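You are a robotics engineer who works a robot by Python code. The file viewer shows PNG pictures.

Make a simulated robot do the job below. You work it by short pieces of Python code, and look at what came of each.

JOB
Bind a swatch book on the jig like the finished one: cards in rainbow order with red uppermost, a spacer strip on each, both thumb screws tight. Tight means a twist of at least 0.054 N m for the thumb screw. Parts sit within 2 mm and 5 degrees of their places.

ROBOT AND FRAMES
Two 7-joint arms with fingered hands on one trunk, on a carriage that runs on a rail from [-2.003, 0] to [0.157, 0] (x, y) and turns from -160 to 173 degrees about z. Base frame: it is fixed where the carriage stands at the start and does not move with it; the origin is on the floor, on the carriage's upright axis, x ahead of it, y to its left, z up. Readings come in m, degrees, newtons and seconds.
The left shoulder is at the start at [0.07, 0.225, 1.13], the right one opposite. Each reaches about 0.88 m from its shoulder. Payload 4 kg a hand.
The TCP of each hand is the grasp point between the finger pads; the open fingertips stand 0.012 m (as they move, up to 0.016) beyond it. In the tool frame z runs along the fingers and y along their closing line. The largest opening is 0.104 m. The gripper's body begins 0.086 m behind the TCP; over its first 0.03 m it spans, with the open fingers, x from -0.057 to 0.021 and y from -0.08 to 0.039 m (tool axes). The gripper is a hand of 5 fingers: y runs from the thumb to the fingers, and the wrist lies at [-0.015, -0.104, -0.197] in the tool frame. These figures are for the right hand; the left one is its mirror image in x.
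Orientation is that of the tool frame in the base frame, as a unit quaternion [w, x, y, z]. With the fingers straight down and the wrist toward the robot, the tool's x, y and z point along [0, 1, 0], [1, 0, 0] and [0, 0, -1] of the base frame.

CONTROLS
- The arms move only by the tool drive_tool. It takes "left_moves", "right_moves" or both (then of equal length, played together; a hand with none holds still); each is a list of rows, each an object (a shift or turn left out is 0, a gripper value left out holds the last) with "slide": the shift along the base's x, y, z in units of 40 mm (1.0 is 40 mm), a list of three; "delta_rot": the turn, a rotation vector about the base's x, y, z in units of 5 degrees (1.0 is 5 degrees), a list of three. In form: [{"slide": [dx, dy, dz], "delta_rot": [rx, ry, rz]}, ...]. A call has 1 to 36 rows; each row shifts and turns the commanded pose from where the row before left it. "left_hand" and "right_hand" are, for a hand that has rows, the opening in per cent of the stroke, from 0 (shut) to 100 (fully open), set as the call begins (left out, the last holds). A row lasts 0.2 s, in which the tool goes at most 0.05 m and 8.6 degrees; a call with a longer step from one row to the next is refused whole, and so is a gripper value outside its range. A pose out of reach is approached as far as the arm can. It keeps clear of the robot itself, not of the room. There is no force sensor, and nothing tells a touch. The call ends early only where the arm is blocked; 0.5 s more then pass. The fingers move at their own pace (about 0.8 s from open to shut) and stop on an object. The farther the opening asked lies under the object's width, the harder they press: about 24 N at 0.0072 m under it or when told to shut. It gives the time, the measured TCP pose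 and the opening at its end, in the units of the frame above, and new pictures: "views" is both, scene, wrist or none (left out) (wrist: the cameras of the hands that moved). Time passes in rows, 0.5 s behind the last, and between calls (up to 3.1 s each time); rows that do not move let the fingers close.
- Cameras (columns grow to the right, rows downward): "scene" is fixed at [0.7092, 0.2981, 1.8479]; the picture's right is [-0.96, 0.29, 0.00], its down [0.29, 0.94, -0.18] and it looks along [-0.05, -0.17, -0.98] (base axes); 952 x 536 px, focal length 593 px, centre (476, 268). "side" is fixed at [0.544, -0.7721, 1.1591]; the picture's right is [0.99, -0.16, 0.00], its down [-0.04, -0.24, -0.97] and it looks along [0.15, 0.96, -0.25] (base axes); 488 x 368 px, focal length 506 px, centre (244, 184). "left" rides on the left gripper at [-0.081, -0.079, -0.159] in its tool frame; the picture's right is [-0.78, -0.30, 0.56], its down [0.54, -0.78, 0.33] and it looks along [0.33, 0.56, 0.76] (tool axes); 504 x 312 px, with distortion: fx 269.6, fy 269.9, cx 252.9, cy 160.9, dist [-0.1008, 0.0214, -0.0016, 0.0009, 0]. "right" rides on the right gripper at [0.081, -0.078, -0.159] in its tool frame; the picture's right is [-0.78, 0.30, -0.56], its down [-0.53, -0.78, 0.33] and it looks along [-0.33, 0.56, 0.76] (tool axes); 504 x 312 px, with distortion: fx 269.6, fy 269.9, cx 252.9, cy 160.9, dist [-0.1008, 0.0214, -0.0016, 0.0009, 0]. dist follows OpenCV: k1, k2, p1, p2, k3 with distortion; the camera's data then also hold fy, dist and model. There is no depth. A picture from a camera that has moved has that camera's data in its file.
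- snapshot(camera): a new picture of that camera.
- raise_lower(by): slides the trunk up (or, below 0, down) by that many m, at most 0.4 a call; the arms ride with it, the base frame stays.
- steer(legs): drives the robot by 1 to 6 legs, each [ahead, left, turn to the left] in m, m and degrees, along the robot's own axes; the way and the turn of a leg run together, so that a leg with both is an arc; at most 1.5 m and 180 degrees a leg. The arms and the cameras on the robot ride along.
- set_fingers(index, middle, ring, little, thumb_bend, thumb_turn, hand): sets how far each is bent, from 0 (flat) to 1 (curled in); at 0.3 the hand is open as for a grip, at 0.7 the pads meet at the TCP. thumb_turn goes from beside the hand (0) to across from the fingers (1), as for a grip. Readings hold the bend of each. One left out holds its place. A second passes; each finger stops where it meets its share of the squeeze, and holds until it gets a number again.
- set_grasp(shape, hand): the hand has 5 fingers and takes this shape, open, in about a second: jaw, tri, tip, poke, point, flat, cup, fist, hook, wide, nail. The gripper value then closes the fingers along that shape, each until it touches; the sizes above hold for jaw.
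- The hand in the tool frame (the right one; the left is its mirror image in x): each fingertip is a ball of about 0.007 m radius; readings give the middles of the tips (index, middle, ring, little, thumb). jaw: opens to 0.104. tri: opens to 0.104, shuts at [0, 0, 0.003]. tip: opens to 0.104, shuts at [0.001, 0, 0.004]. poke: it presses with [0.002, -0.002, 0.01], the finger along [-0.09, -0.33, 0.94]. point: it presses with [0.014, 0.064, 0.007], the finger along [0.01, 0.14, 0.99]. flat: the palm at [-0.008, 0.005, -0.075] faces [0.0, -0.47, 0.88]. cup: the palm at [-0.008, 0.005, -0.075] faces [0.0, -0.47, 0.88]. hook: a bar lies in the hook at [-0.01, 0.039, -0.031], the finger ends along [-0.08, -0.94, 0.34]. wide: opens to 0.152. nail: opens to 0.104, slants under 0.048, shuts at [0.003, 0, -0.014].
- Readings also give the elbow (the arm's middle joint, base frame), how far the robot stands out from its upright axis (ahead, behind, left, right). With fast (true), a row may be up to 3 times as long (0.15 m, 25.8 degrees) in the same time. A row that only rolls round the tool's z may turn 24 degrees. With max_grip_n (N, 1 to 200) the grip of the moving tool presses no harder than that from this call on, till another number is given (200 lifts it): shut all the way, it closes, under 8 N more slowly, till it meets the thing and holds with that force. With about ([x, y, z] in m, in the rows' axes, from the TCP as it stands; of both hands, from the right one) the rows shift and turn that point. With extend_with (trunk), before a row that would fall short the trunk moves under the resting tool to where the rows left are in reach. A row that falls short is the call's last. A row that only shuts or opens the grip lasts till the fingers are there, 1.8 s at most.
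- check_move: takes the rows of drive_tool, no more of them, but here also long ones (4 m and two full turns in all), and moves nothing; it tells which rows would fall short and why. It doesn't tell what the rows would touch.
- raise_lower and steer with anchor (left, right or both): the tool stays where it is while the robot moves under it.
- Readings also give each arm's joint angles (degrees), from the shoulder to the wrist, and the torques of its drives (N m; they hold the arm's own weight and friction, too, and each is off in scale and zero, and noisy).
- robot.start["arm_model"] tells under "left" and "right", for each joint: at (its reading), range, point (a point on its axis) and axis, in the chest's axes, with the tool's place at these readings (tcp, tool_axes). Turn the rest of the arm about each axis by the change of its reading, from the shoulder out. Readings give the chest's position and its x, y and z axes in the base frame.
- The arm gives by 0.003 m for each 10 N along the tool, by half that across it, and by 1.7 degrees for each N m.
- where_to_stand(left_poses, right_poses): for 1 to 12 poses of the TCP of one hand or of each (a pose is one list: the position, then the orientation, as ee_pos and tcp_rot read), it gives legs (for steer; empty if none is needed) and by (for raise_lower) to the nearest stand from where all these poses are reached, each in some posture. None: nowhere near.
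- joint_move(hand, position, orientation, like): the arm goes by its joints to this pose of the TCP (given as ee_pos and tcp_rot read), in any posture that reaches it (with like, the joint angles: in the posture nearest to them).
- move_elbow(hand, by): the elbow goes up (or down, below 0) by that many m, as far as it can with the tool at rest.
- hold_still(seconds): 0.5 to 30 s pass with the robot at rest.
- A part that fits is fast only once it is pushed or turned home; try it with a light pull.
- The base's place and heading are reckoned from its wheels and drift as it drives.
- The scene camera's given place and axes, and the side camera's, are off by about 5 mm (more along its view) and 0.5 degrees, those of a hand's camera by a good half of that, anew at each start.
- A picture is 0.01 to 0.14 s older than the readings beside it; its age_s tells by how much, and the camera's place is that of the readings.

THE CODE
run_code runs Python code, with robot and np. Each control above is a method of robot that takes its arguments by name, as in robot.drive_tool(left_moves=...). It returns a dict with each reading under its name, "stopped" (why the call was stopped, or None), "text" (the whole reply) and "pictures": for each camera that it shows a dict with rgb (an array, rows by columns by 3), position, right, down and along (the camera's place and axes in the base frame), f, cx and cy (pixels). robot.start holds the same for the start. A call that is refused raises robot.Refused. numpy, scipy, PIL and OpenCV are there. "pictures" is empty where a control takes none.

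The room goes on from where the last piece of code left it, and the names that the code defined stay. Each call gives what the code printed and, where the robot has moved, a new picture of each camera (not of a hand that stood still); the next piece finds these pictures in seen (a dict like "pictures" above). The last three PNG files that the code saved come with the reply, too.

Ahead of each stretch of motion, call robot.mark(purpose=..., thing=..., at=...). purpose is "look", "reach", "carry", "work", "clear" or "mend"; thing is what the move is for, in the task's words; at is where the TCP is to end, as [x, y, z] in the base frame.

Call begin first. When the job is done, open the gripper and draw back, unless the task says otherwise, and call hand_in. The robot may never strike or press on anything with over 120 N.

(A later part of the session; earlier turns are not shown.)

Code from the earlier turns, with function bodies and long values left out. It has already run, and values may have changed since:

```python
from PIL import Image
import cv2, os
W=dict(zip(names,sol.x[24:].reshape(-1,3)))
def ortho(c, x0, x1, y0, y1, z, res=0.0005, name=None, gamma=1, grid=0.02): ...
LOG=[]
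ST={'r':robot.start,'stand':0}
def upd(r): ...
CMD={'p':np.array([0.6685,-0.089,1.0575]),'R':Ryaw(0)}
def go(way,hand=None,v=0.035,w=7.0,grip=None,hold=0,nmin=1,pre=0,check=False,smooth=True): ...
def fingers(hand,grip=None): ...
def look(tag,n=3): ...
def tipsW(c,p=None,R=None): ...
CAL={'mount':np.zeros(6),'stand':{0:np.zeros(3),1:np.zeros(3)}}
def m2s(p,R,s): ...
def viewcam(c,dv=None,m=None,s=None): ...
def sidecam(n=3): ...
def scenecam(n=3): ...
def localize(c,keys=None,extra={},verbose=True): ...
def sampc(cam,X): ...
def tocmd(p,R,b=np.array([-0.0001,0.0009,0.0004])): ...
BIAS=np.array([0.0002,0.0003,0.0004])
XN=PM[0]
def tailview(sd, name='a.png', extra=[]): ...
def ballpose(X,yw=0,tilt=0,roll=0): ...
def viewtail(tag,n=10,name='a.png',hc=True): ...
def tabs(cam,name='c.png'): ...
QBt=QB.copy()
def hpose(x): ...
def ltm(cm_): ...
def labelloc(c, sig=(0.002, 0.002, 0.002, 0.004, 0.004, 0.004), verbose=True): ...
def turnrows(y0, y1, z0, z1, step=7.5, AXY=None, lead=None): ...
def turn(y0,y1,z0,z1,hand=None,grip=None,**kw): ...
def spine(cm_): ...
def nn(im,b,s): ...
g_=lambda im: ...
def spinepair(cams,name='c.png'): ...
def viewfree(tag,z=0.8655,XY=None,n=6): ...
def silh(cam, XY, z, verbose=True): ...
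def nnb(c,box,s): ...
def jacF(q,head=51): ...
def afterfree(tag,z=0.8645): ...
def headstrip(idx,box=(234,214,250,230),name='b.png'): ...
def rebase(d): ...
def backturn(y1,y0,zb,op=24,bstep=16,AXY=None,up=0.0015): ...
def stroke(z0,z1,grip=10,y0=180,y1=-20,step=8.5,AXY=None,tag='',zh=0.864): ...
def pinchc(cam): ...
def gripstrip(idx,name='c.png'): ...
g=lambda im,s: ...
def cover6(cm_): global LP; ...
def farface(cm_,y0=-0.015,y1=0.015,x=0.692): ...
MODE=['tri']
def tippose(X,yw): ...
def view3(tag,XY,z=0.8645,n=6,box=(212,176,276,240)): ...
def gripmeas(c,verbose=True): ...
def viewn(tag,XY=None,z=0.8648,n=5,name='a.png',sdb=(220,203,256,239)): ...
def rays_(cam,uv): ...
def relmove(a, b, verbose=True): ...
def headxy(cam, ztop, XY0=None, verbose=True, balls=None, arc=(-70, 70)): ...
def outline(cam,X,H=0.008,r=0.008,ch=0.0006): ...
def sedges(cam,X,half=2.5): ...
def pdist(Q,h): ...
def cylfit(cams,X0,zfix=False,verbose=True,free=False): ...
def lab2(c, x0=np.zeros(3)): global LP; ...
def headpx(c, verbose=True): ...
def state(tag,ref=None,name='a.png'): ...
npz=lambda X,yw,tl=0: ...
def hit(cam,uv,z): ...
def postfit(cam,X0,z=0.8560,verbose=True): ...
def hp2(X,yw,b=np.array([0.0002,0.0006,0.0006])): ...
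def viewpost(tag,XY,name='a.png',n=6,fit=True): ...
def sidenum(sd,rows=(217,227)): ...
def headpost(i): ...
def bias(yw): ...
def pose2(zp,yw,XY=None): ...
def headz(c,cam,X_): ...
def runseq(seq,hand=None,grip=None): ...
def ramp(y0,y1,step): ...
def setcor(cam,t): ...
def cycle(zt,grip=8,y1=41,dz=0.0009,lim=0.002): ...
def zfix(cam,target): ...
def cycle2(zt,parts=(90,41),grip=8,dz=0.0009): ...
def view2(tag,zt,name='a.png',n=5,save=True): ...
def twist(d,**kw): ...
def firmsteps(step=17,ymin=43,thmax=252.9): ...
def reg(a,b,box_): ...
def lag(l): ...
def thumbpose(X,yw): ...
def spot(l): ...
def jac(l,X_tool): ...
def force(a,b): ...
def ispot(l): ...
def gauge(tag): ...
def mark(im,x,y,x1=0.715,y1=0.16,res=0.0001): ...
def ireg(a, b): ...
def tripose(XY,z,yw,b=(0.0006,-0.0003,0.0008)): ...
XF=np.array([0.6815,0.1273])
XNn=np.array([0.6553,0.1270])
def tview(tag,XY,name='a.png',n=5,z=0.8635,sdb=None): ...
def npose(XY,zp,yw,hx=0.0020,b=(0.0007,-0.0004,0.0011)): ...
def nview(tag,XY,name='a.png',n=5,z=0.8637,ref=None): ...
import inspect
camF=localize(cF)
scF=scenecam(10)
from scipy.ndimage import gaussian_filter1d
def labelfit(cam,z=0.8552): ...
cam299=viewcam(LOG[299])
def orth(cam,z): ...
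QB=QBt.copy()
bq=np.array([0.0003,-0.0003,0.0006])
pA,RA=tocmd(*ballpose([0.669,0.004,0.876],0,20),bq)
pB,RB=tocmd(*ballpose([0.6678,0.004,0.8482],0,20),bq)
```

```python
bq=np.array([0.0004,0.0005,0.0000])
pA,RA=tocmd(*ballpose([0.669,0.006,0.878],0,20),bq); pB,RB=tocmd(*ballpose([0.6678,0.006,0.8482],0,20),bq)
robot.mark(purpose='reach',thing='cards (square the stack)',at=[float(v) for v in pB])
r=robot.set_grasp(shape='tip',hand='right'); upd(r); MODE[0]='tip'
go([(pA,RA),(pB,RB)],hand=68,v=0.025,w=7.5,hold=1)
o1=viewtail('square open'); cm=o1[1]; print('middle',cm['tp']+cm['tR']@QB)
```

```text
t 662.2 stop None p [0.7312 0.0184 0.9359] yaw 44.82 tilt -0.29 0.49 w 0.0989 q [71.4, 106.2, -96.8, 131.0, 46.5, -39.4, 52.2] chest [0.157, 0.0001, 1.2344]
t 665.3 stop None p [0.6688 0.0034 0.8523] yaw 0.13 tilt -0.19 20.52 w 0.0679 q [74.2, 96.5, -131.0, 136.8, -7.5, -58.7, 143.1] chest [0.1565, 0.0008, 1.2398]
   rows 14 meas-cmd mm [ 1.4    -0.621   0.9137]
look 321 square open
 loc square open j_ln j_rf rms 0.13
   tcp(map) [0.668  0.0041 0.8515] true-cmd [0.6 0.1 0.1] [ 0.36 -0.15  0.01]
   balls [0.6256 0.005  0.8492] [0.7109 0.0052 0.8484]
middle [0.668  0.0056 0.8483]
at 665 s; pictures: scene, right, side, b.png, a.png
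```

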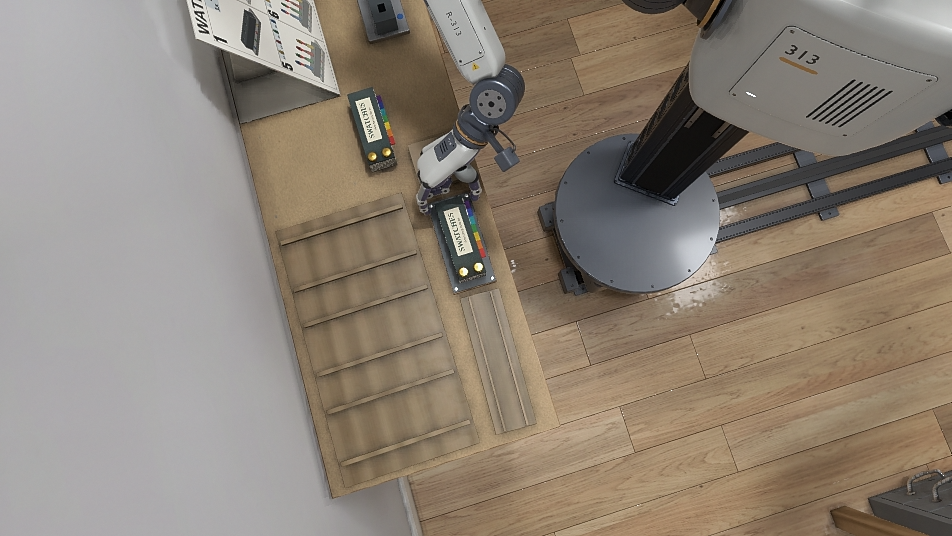

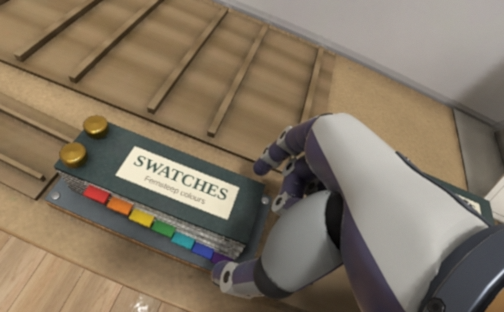

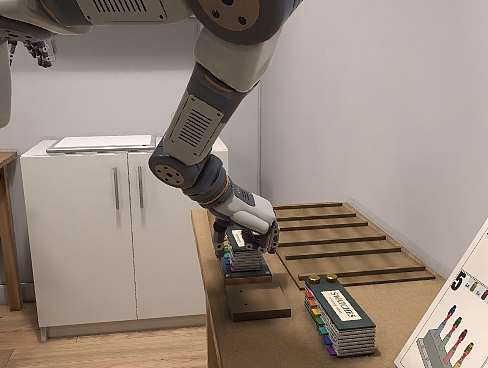

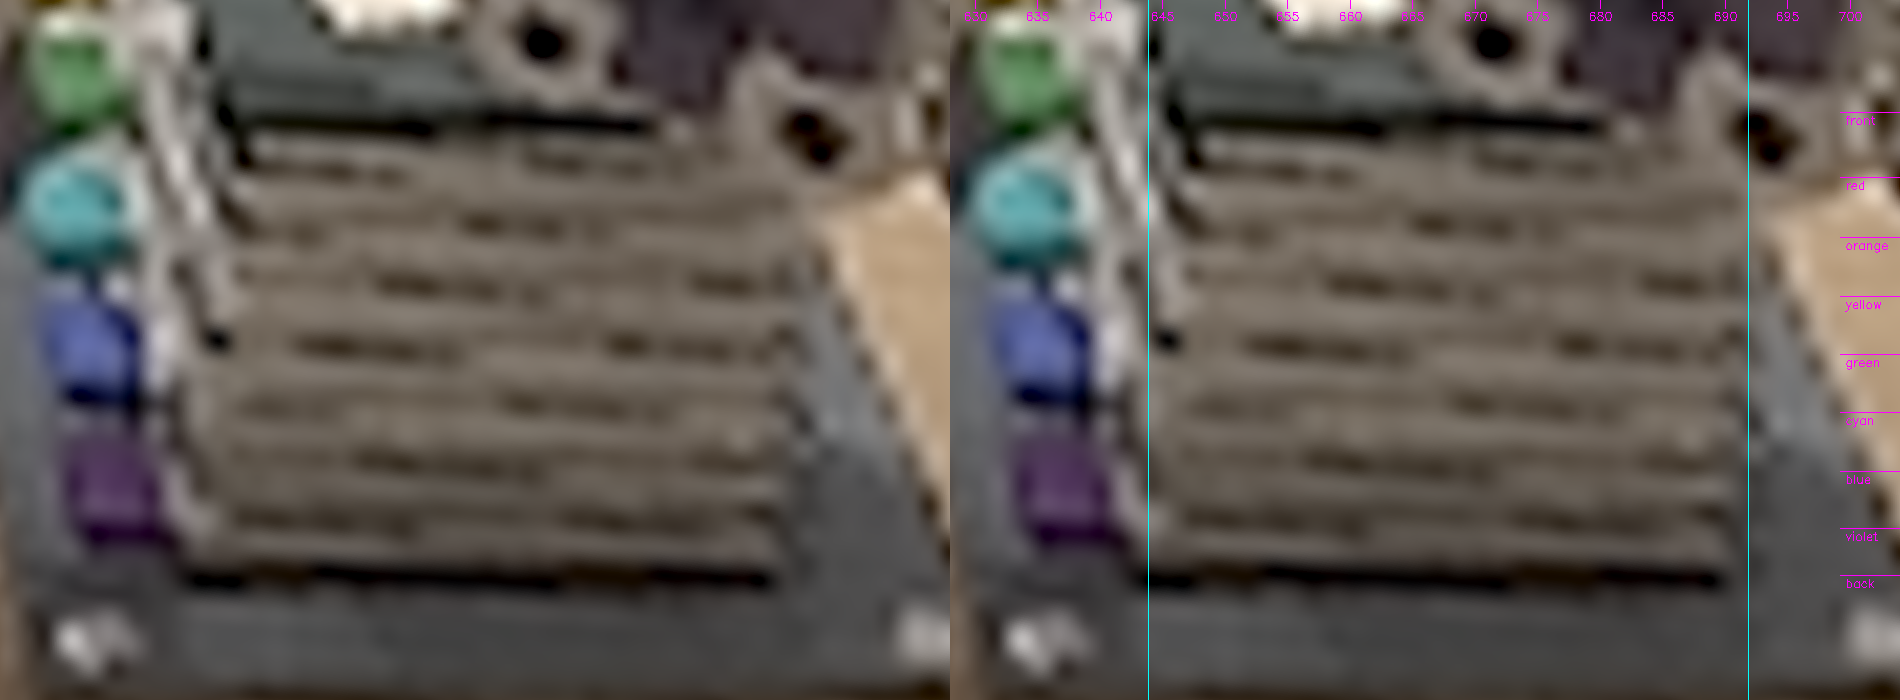

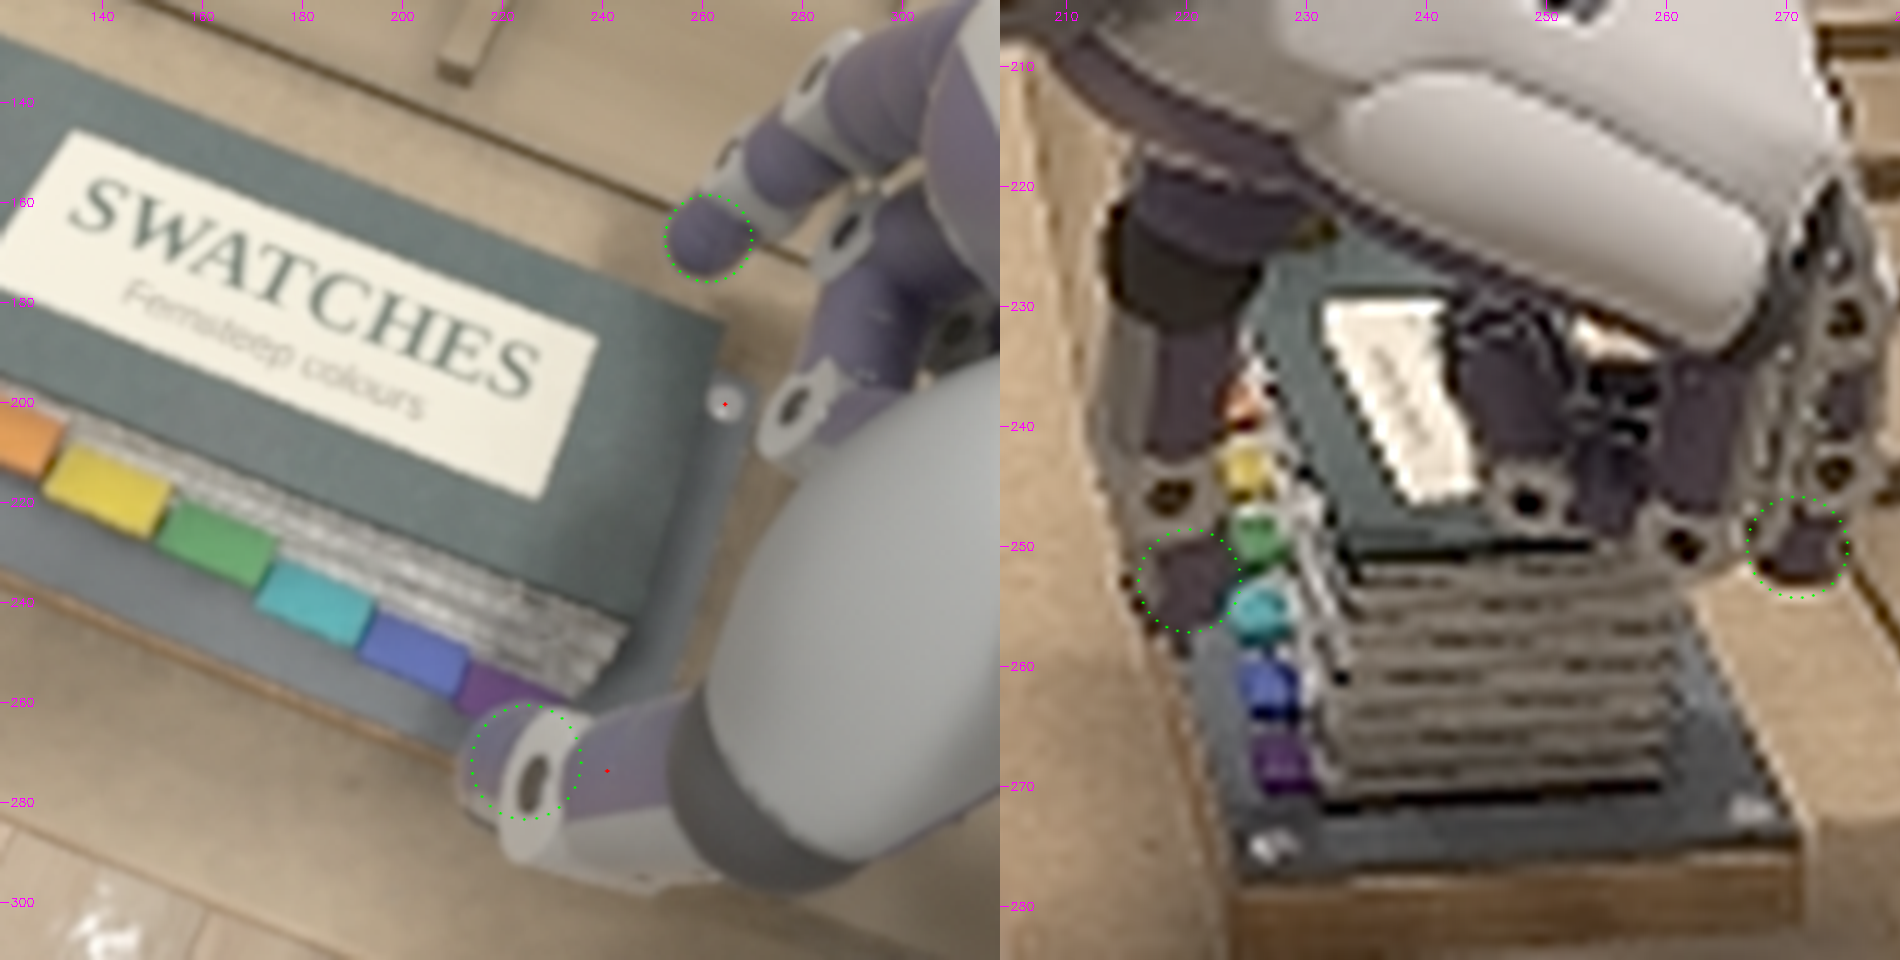

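```python
labelfit(o1[1])
robot.mark(purpose='work',thing='cards (square the stack)',at=[float(v) for v in CMD['p']])
fingers(45,5); o2=viewtail('square shut'); tabs(o2[1]); labelfit(o2[1]); tabs(o1[1],None)
```

```text
label centre line: offset at y=.067 1.00 mm, yaw 0.98 deg, at posts -0.03, at tail 2.20; width 26.3; y ends 0.0161 0.0981 mid 0.0571
t 666.7 stop None p [0.6681 0.0046 0.8533] yaw 0.05 tilt -0.17 20.54 w 0.0466 q [74.3, 96.6, -131.0, 136.9, -7.4, -58.7, 142.9] chest [0.1565, 0.0009, 1.2397]
   tips [[0.0004, 0.0316, 0.0045], [-0.0087, -0.0042, -0.0477], [-0.0255, -0.0071, -0.0565], [-0.0366, -0.0084, -0.0625], [0.0011, -0.0309, 0.0021]] [0.51, 0.93, 0.95, 0.96, 0.52, 1.0]
look 322 square shut
 loc square shut j_ln j_rf rms 0.10
   tcp(map) [0.6679 0.004  0.8518] true-cmd [ 0.5 -0.   0.4] [ 0.34 -0.12 -0.05]
   balls [0.637  0.0058 0.8502] [0.6995 0.0059 0.8478]
   tabs outer/inner {'violet': '-10.0/-16.4', 'blue': '-1.0/-1.7', 'cyan': '-1.0/-1.1', 'green': '0.5/0.2', 'yellow': '-0.1/1.3', 'orange': '0.1/2.3', 'red': '0.1/1.1'}
label centre line: offset at y=.067 -0.08 mm, yaw -0.05 deg, at posts -0.03, at tail -0.14; width 26.3; y ends 0.0158 0.0977 mid 0.0568
   tabs outer/inner {'violet': '3.0/-2.1', 'blue': '-0.9/-1.6', 'cyan': '-0.9/-1.0', 'green': '0.5/0.3', 'yellow': '0.0/2.0', 'orange': '0.5/2.6', 'red': '0.5/1.6'}
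at 667 s; pictures: scene, right, side, b.png, a.png, c.png
```

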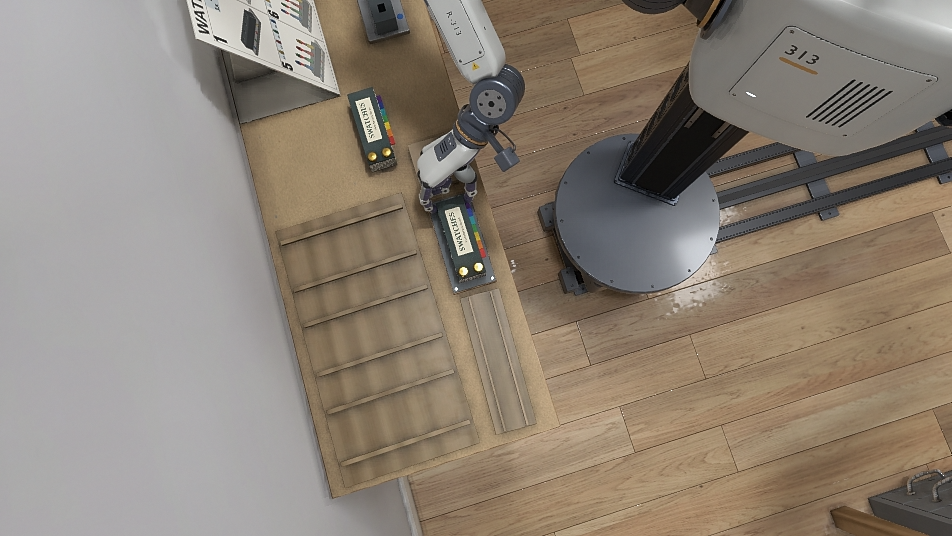

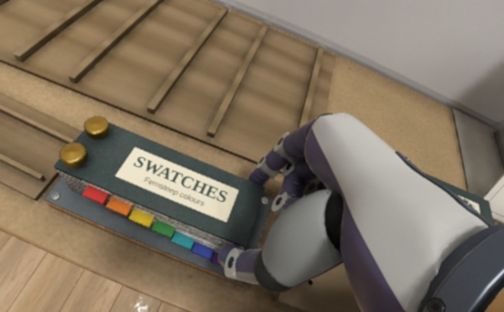

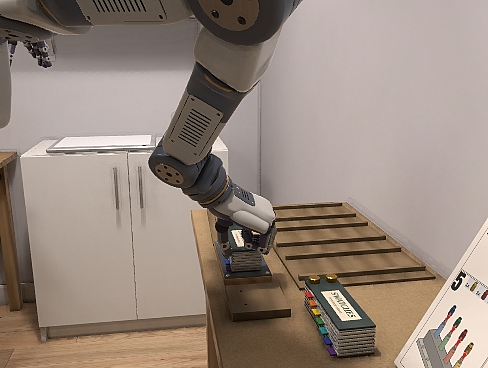

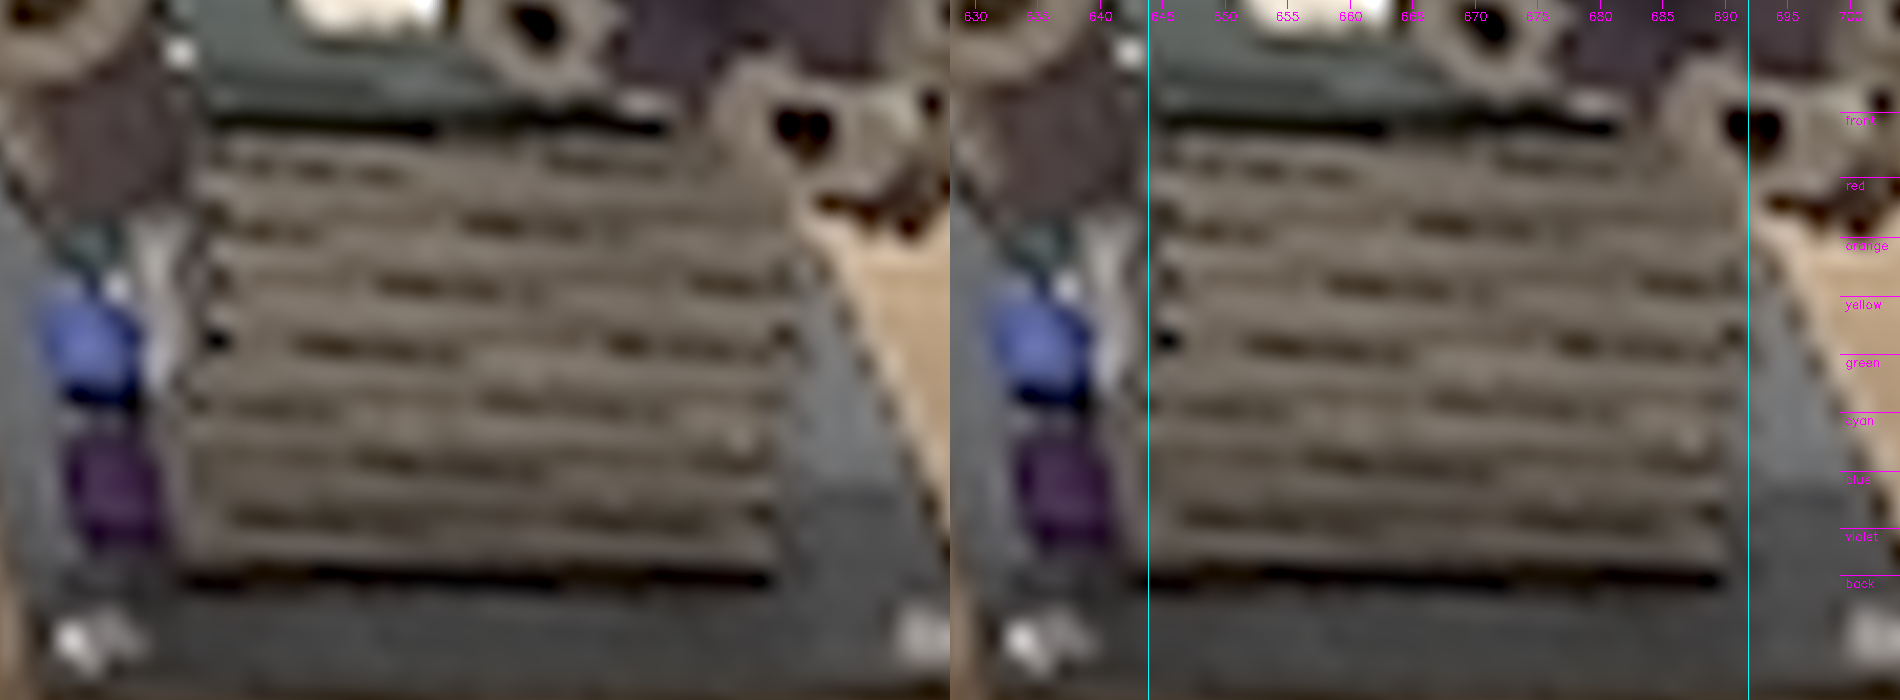

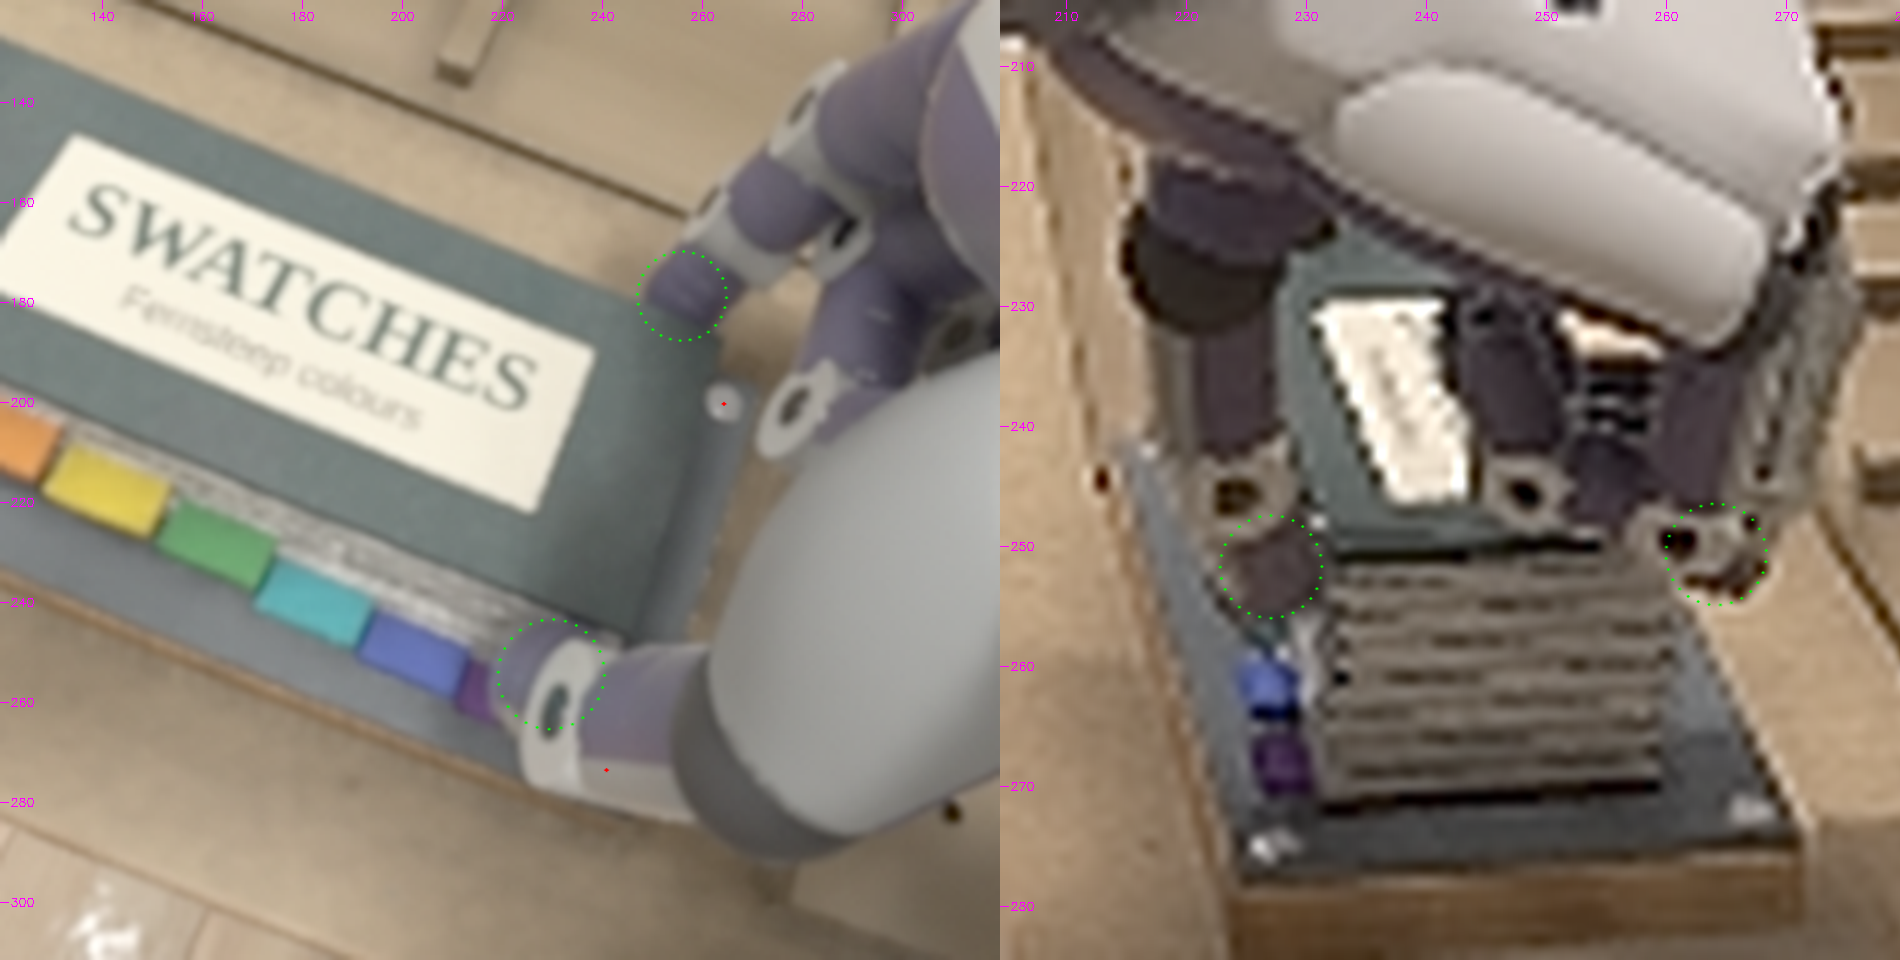

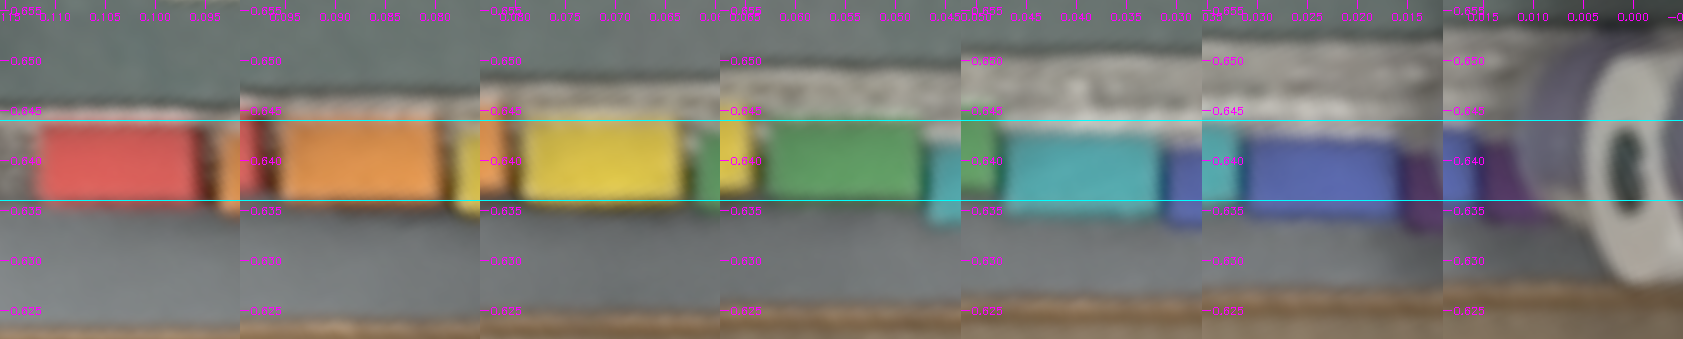

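```python
pf=CMD['p']+np.array([-0.01,-0.04,0.11])
robot.mark(purpose='clear',thing='swatch book',at=[float(v) for v in pf])
go([(CMD['p']+[0,-0.003,0.035],CMD['R']),(pf,CMD['R'])],hand=100,pre=1,v=0.03)
cF=look('final 2',n=8); camF=localize(cF); sdF=sidecam(10); scF=scenecam(10)
labelfit(scF); labelfit(camF); tabs(camF,None)
for XY in (XF,XNn): print('head',cylfit([camF,scF],[XY[0],XY[1],0.8637],zfix=False,verbose=False)[0])
a=ortho(scF,0.615,0.715,-0.025,0.16,0.855,res=0.0001); Image.fromarray(a).save('a.png'); tailview(sdF,'b.png')
im=np.clip(sdF['rgb'],0,255).astype(np.uint8)[195:365,190:400]; Image.fromarray((255*(im/255.)**0.7).astype(np.uint8)).resize((1470,1190),Image.BICUBIC).save('c.png')
```

```text
t 673.0 stop None p [ 0.6692 -0.0066  0.906 ] yaw 0.05 tilt -0.17 20.54 w 0.0916 q [74.7, 107.1, -122.4, 143.2, 2.1, -56.2, 130.5] chest [0.1572, -0.0001, 1.2447]
   rows 6 meas-cmd mm [ 11.8     29.379  -55.3863]
look 323 final 2
 loc final 2 j_ln rms 0.17
   tcp(map) [ 0.6657 -0.0155  0.9246] true-cmd [  8.3  20.4 -36.8] [ 0.39 -0.13  0.03]
label centre line: offset at y=.067 0.40 mm, yaw 0.09 deg, at posts 0.31, at tail 0.50; width 26.5; y ends 0.0158 0.0984 mid 0.0571
label centre line: offset at y=.067 3.38 mm, yaw -0.02 deg, at posts 3.40, at tail 3.36; width 28.7; y ends 0.0153 0.0953 mid 0.0553
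   tabs outer/inner {'violet': '-0.5/0.9', 'blue': '-0.1/0.5', 'cyan': '-0.7/-0.2', 'green': '1.0/1.5', 'yellow': '0.4/1.0', 'orange': '0.7/2.7', 'red': '0.6/2.4'}
head [0.6836 0.1264 0.8683]
head [0.6569 0.1273 0.8681]
at 677 s; pictures: scene, right, side, a.png, b.png, c.png
```

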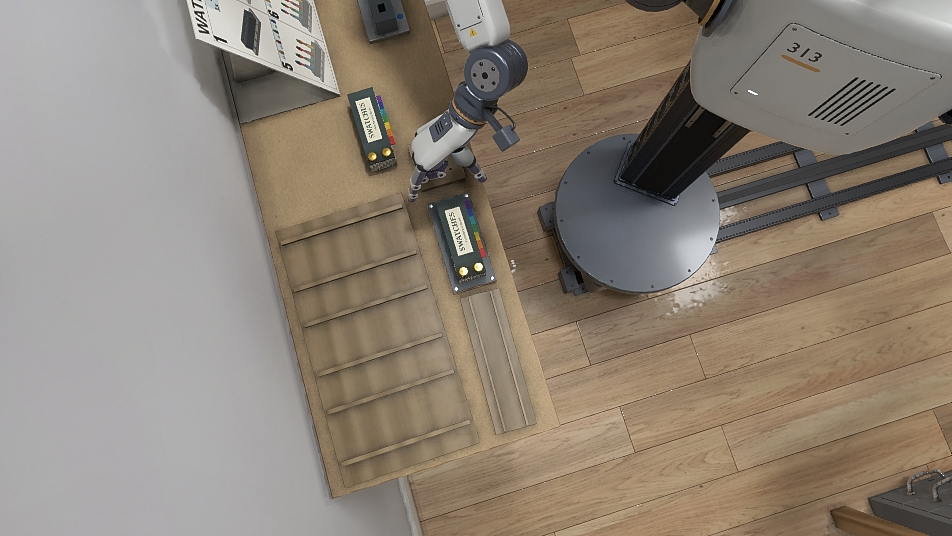

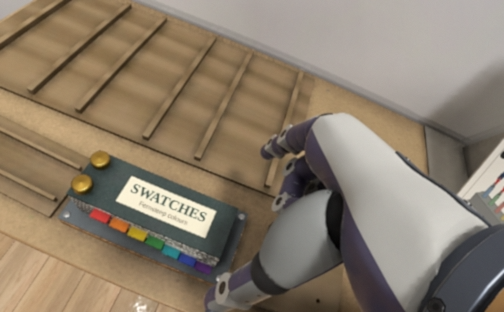

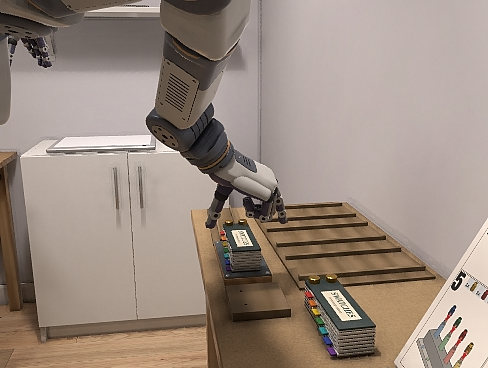

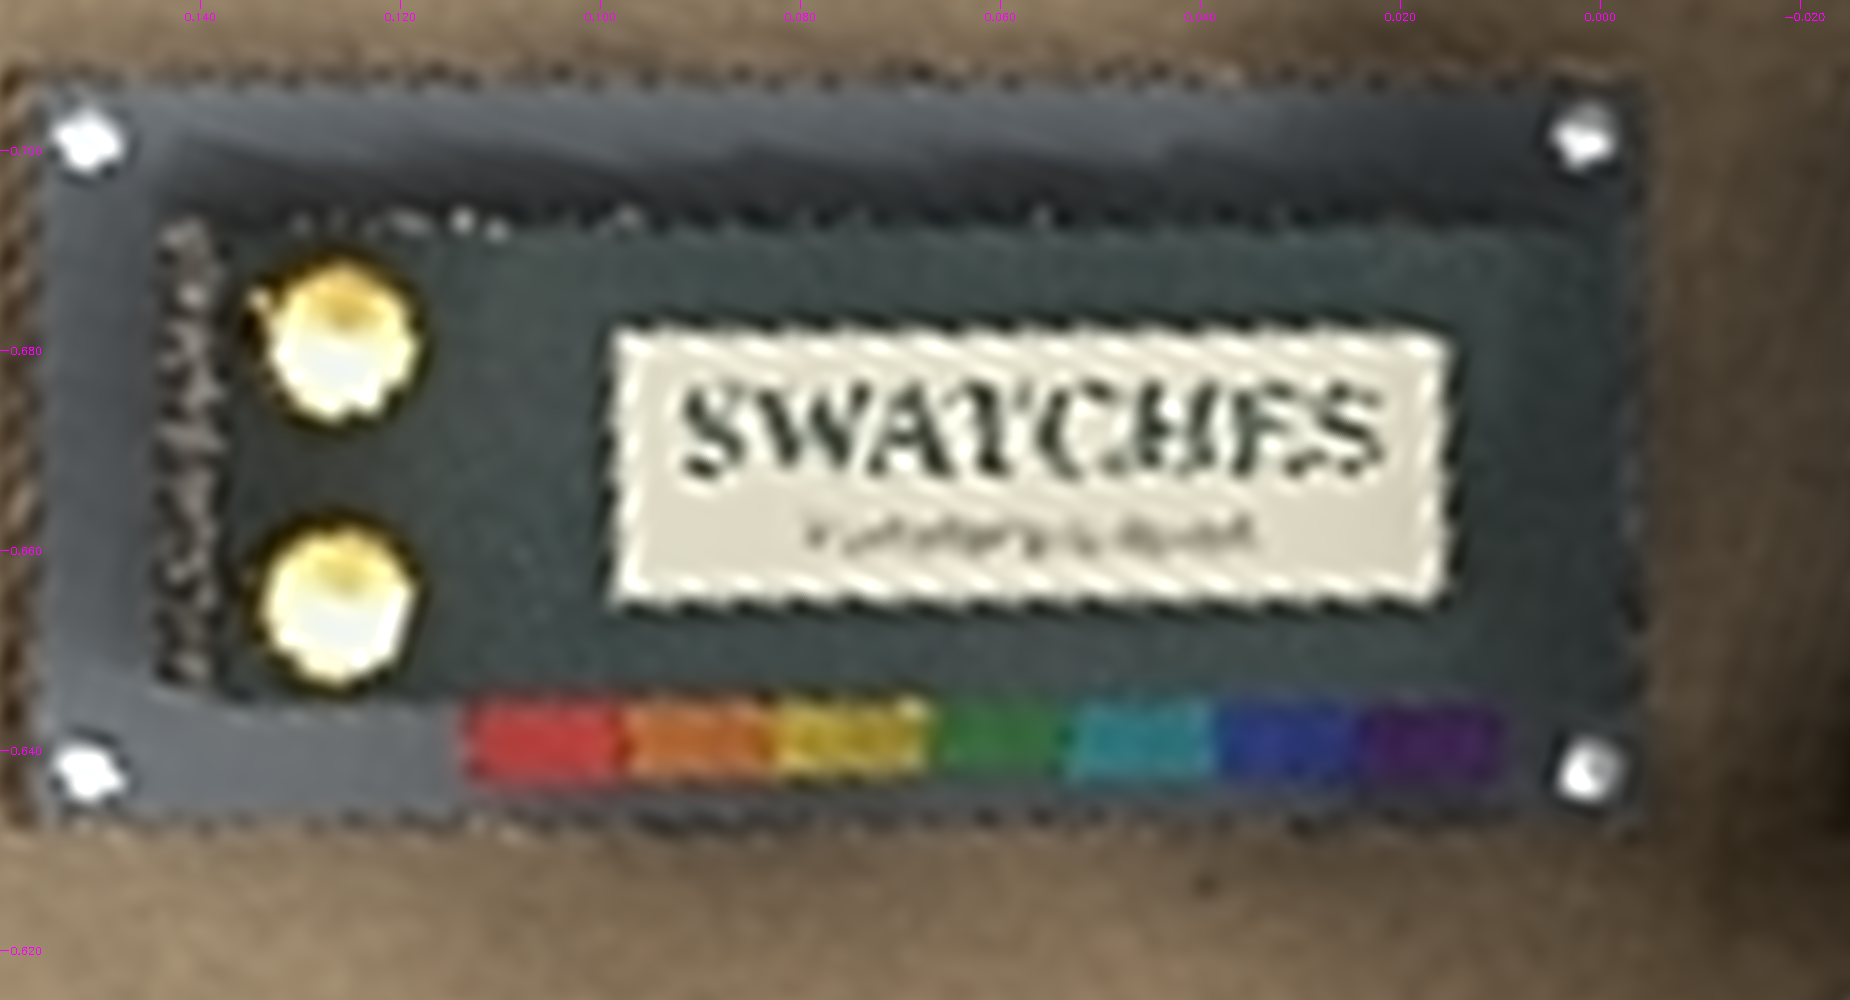

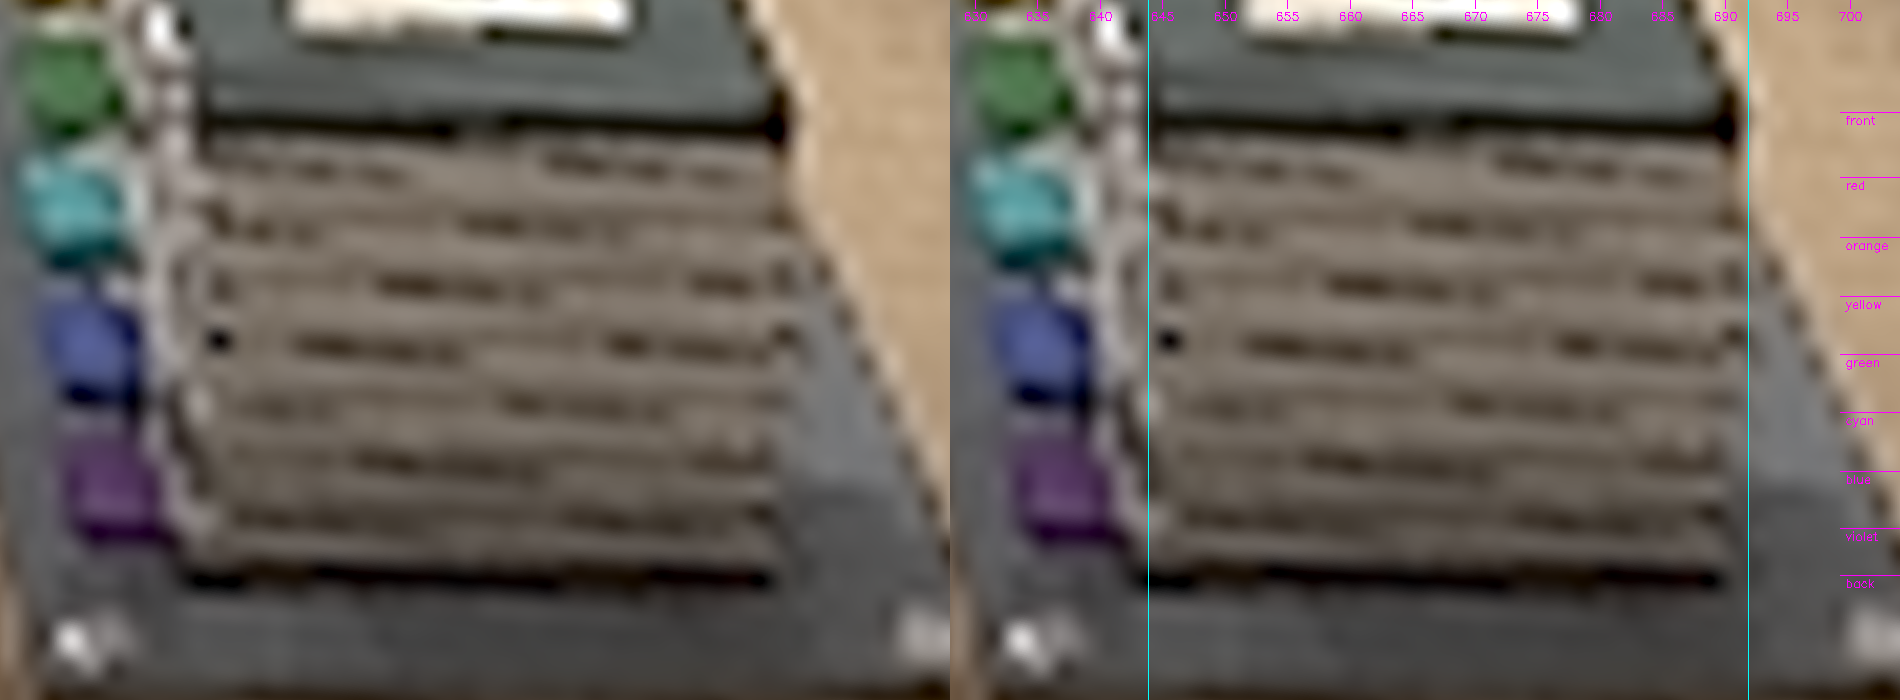

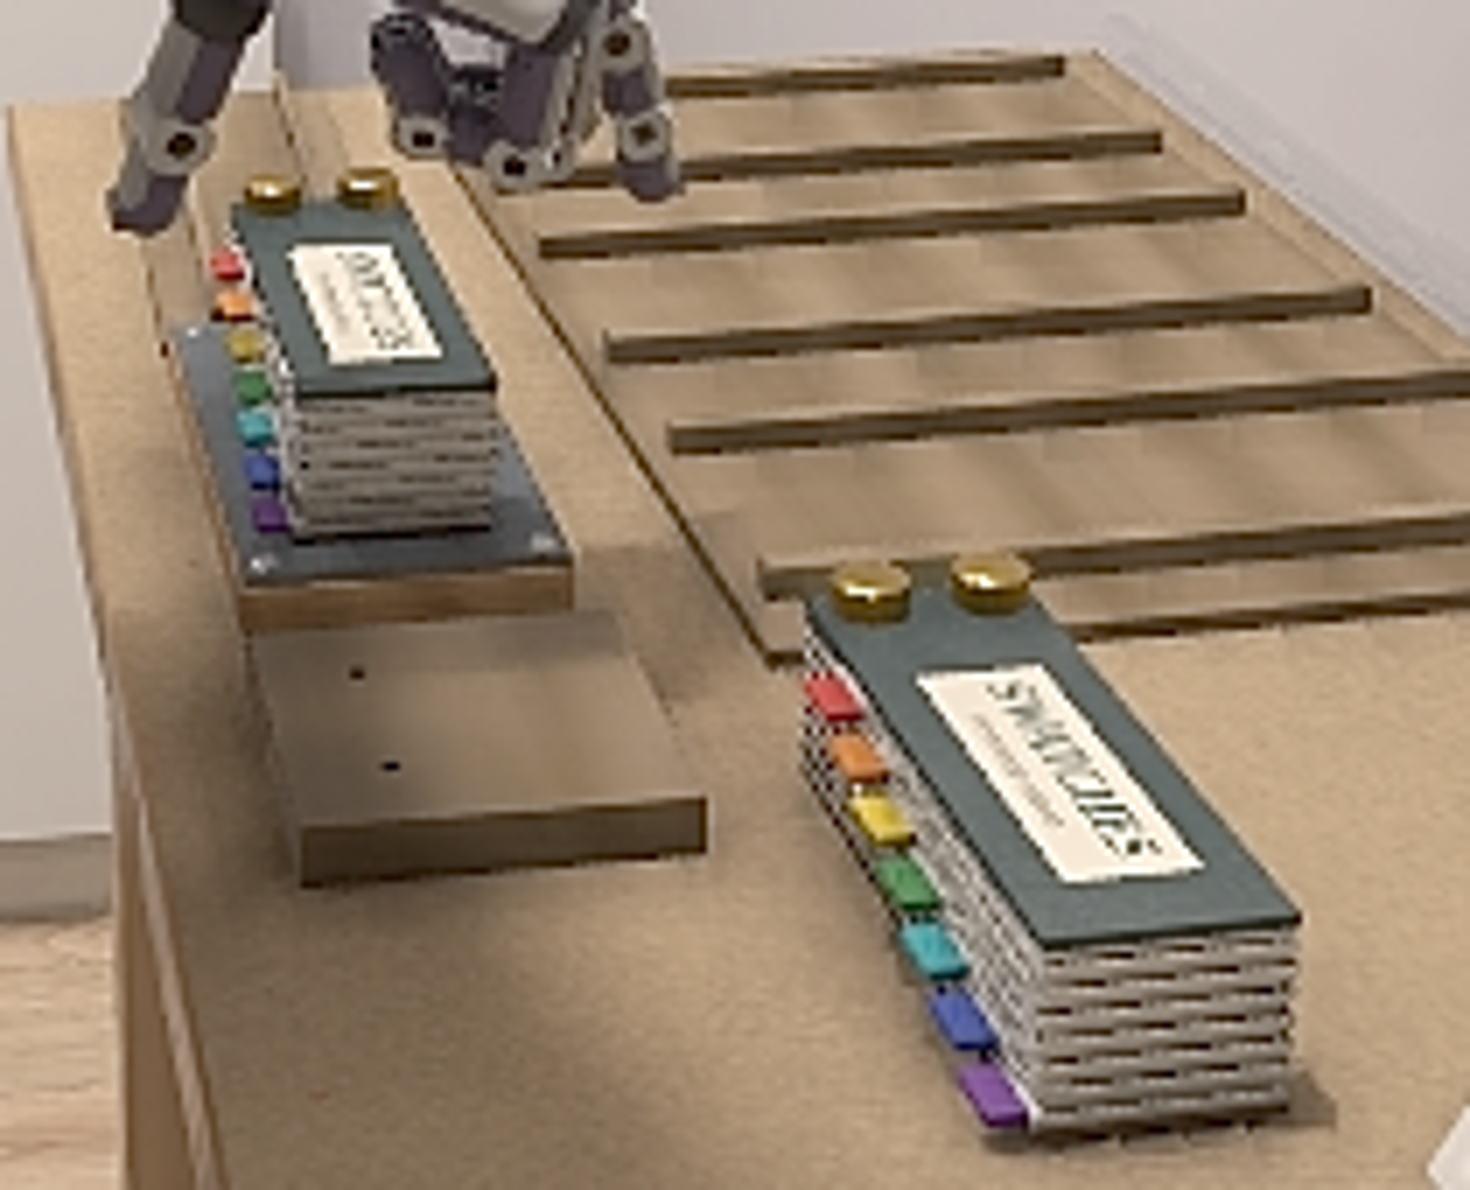

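```python
print(ST['r']['text'][:2500])
s=robot.snapshot(camera='right'); print(s['text'][:1500])
```

```text
clock: 673.0
left_ee_pos: [0.2063, 0.6231, 1.1472]
left_tcp_rot: [0.0, 0.333, 0.943, -0.001]
left_width: 0.1037
left_shape: jaw
left_bend: [0.3, 0.3, 0.3, 0.3, 0.3, 0.97]
left_fingertips: [[-0.0052, 0.0581, 0.0027], [0.0109, 0.058, 0.0039], [0.0278, 0.0601, -0.0002], [0.0431, 0.0568, -0.0193], [-0.0005, -0.0591, 0.002]]
left_joint angles: [46.5, 56.7, -12.7, 116.1, 59.5, -102.7, 29.2]
left_joint torques: [11.28, 6.35, 6.18, 1.03, -0.35, 0.56, -0.03]
left_elbow: [-0.0987, 0.4943, 1.1273]
right_ee_pos: [0.6692, -0.0066, 0.906]
right_tcp_rot: [-0.125, 0.695, 0.696, 0.127]
right_width: 0.0916
right_shape: tip
right_bend: [0.31, 0.93, 0.95, 0.96, 0.34, 0.98]
right_fingertips: [[0.0007, 0.059, 0.002], [-0.0087, -0.0042, -0.0477], [-0.0255, -0.0071, -0.0565], [-0.0366, -0.0084, -0.0625], [0.0007, -0.0593, 0.0025]]
right_joint angles: [74.7, 107.1, -122.4, 143.2, 2.1, -56.2, 130.5]
right_joint torques: [1.55, 1.86, 5.03, 1.76, -0.82, -0.05, 0.11]
right_elbow: [0.5818, -0.3615, 1.2544]
right hand out of reach, approached as far as the arm can: row 4 (row 4: joint 4 at its end (1 is at the shoulder); short by 0.02 m and 0.0 degrees)
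right joints allow a turn about the tool's z of: [0.0, -330.0]
trunk travel left (down, up): [-0.734, 0.206]
robot x, y, heading: [0.1549, -0.0009, 51.0]
stands out: [0.592, 1.598, 1.927, 0.629]
chest position: [0.1572, -0.0001, 1.2447]
chest axes: [[0.6301, 0.7765, -0.0006], [-0.7765, 0.6301, 0.0002], [0.0005, 0.0003, 1.0]]
taken
at 679 s; pictures: none, as the robot has not moved
```

```python
p=np.array(ST['r']['right_ee_pos'])+[0,0,0.08]
robot.mark(purpose='clear',thing='swatch book',at=[float(v) for v in p])
r=robot.raise_lower(by=0.08); upd(r); print(r['stopped'],r['right_ee_pos'],r['right_width'])
sdF=sidecam(10); scF=scenecam(10); labelfit(scF)
a=ortho(scF,0.615,0.715,-0.025,0.16,0.855,res=0.0001); Image.fromarray(a).save('a.png')
s0=robot.start['pictures']['scene']['rgb']; s1=np.clip(scF['rgb'],0,255).astype(np.uint8)
both=np.hstack([s0[0:510,180:580],s1[0:510,180:580]]); Image.fromarray(both).resize((1600,1020),Image.BICUBIC).save('b.png')
```

```text
t 680.2 stop None p [ 0.6696 -0.0071  0.9848] yaw 0.05 tilt -0.17 20.54 w 0.0916 q [74.6, 107.1, -122.5, 143.1, 2.0, -56.0, 130.6] chest [0.1573, 0.0004, 1.3239]
None [0.6696, -0.0071, 0.9848] 0.0916
label centre line: offset at y=.067 0.40 mm, yaw 0.09 deg, at posts 0.30, at tail 0.51; width 26.5; y ends 0.0159 0.0984 mid 0.0571
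at 683 s; pictures: scene, right, left, side, a.png, b.png
```

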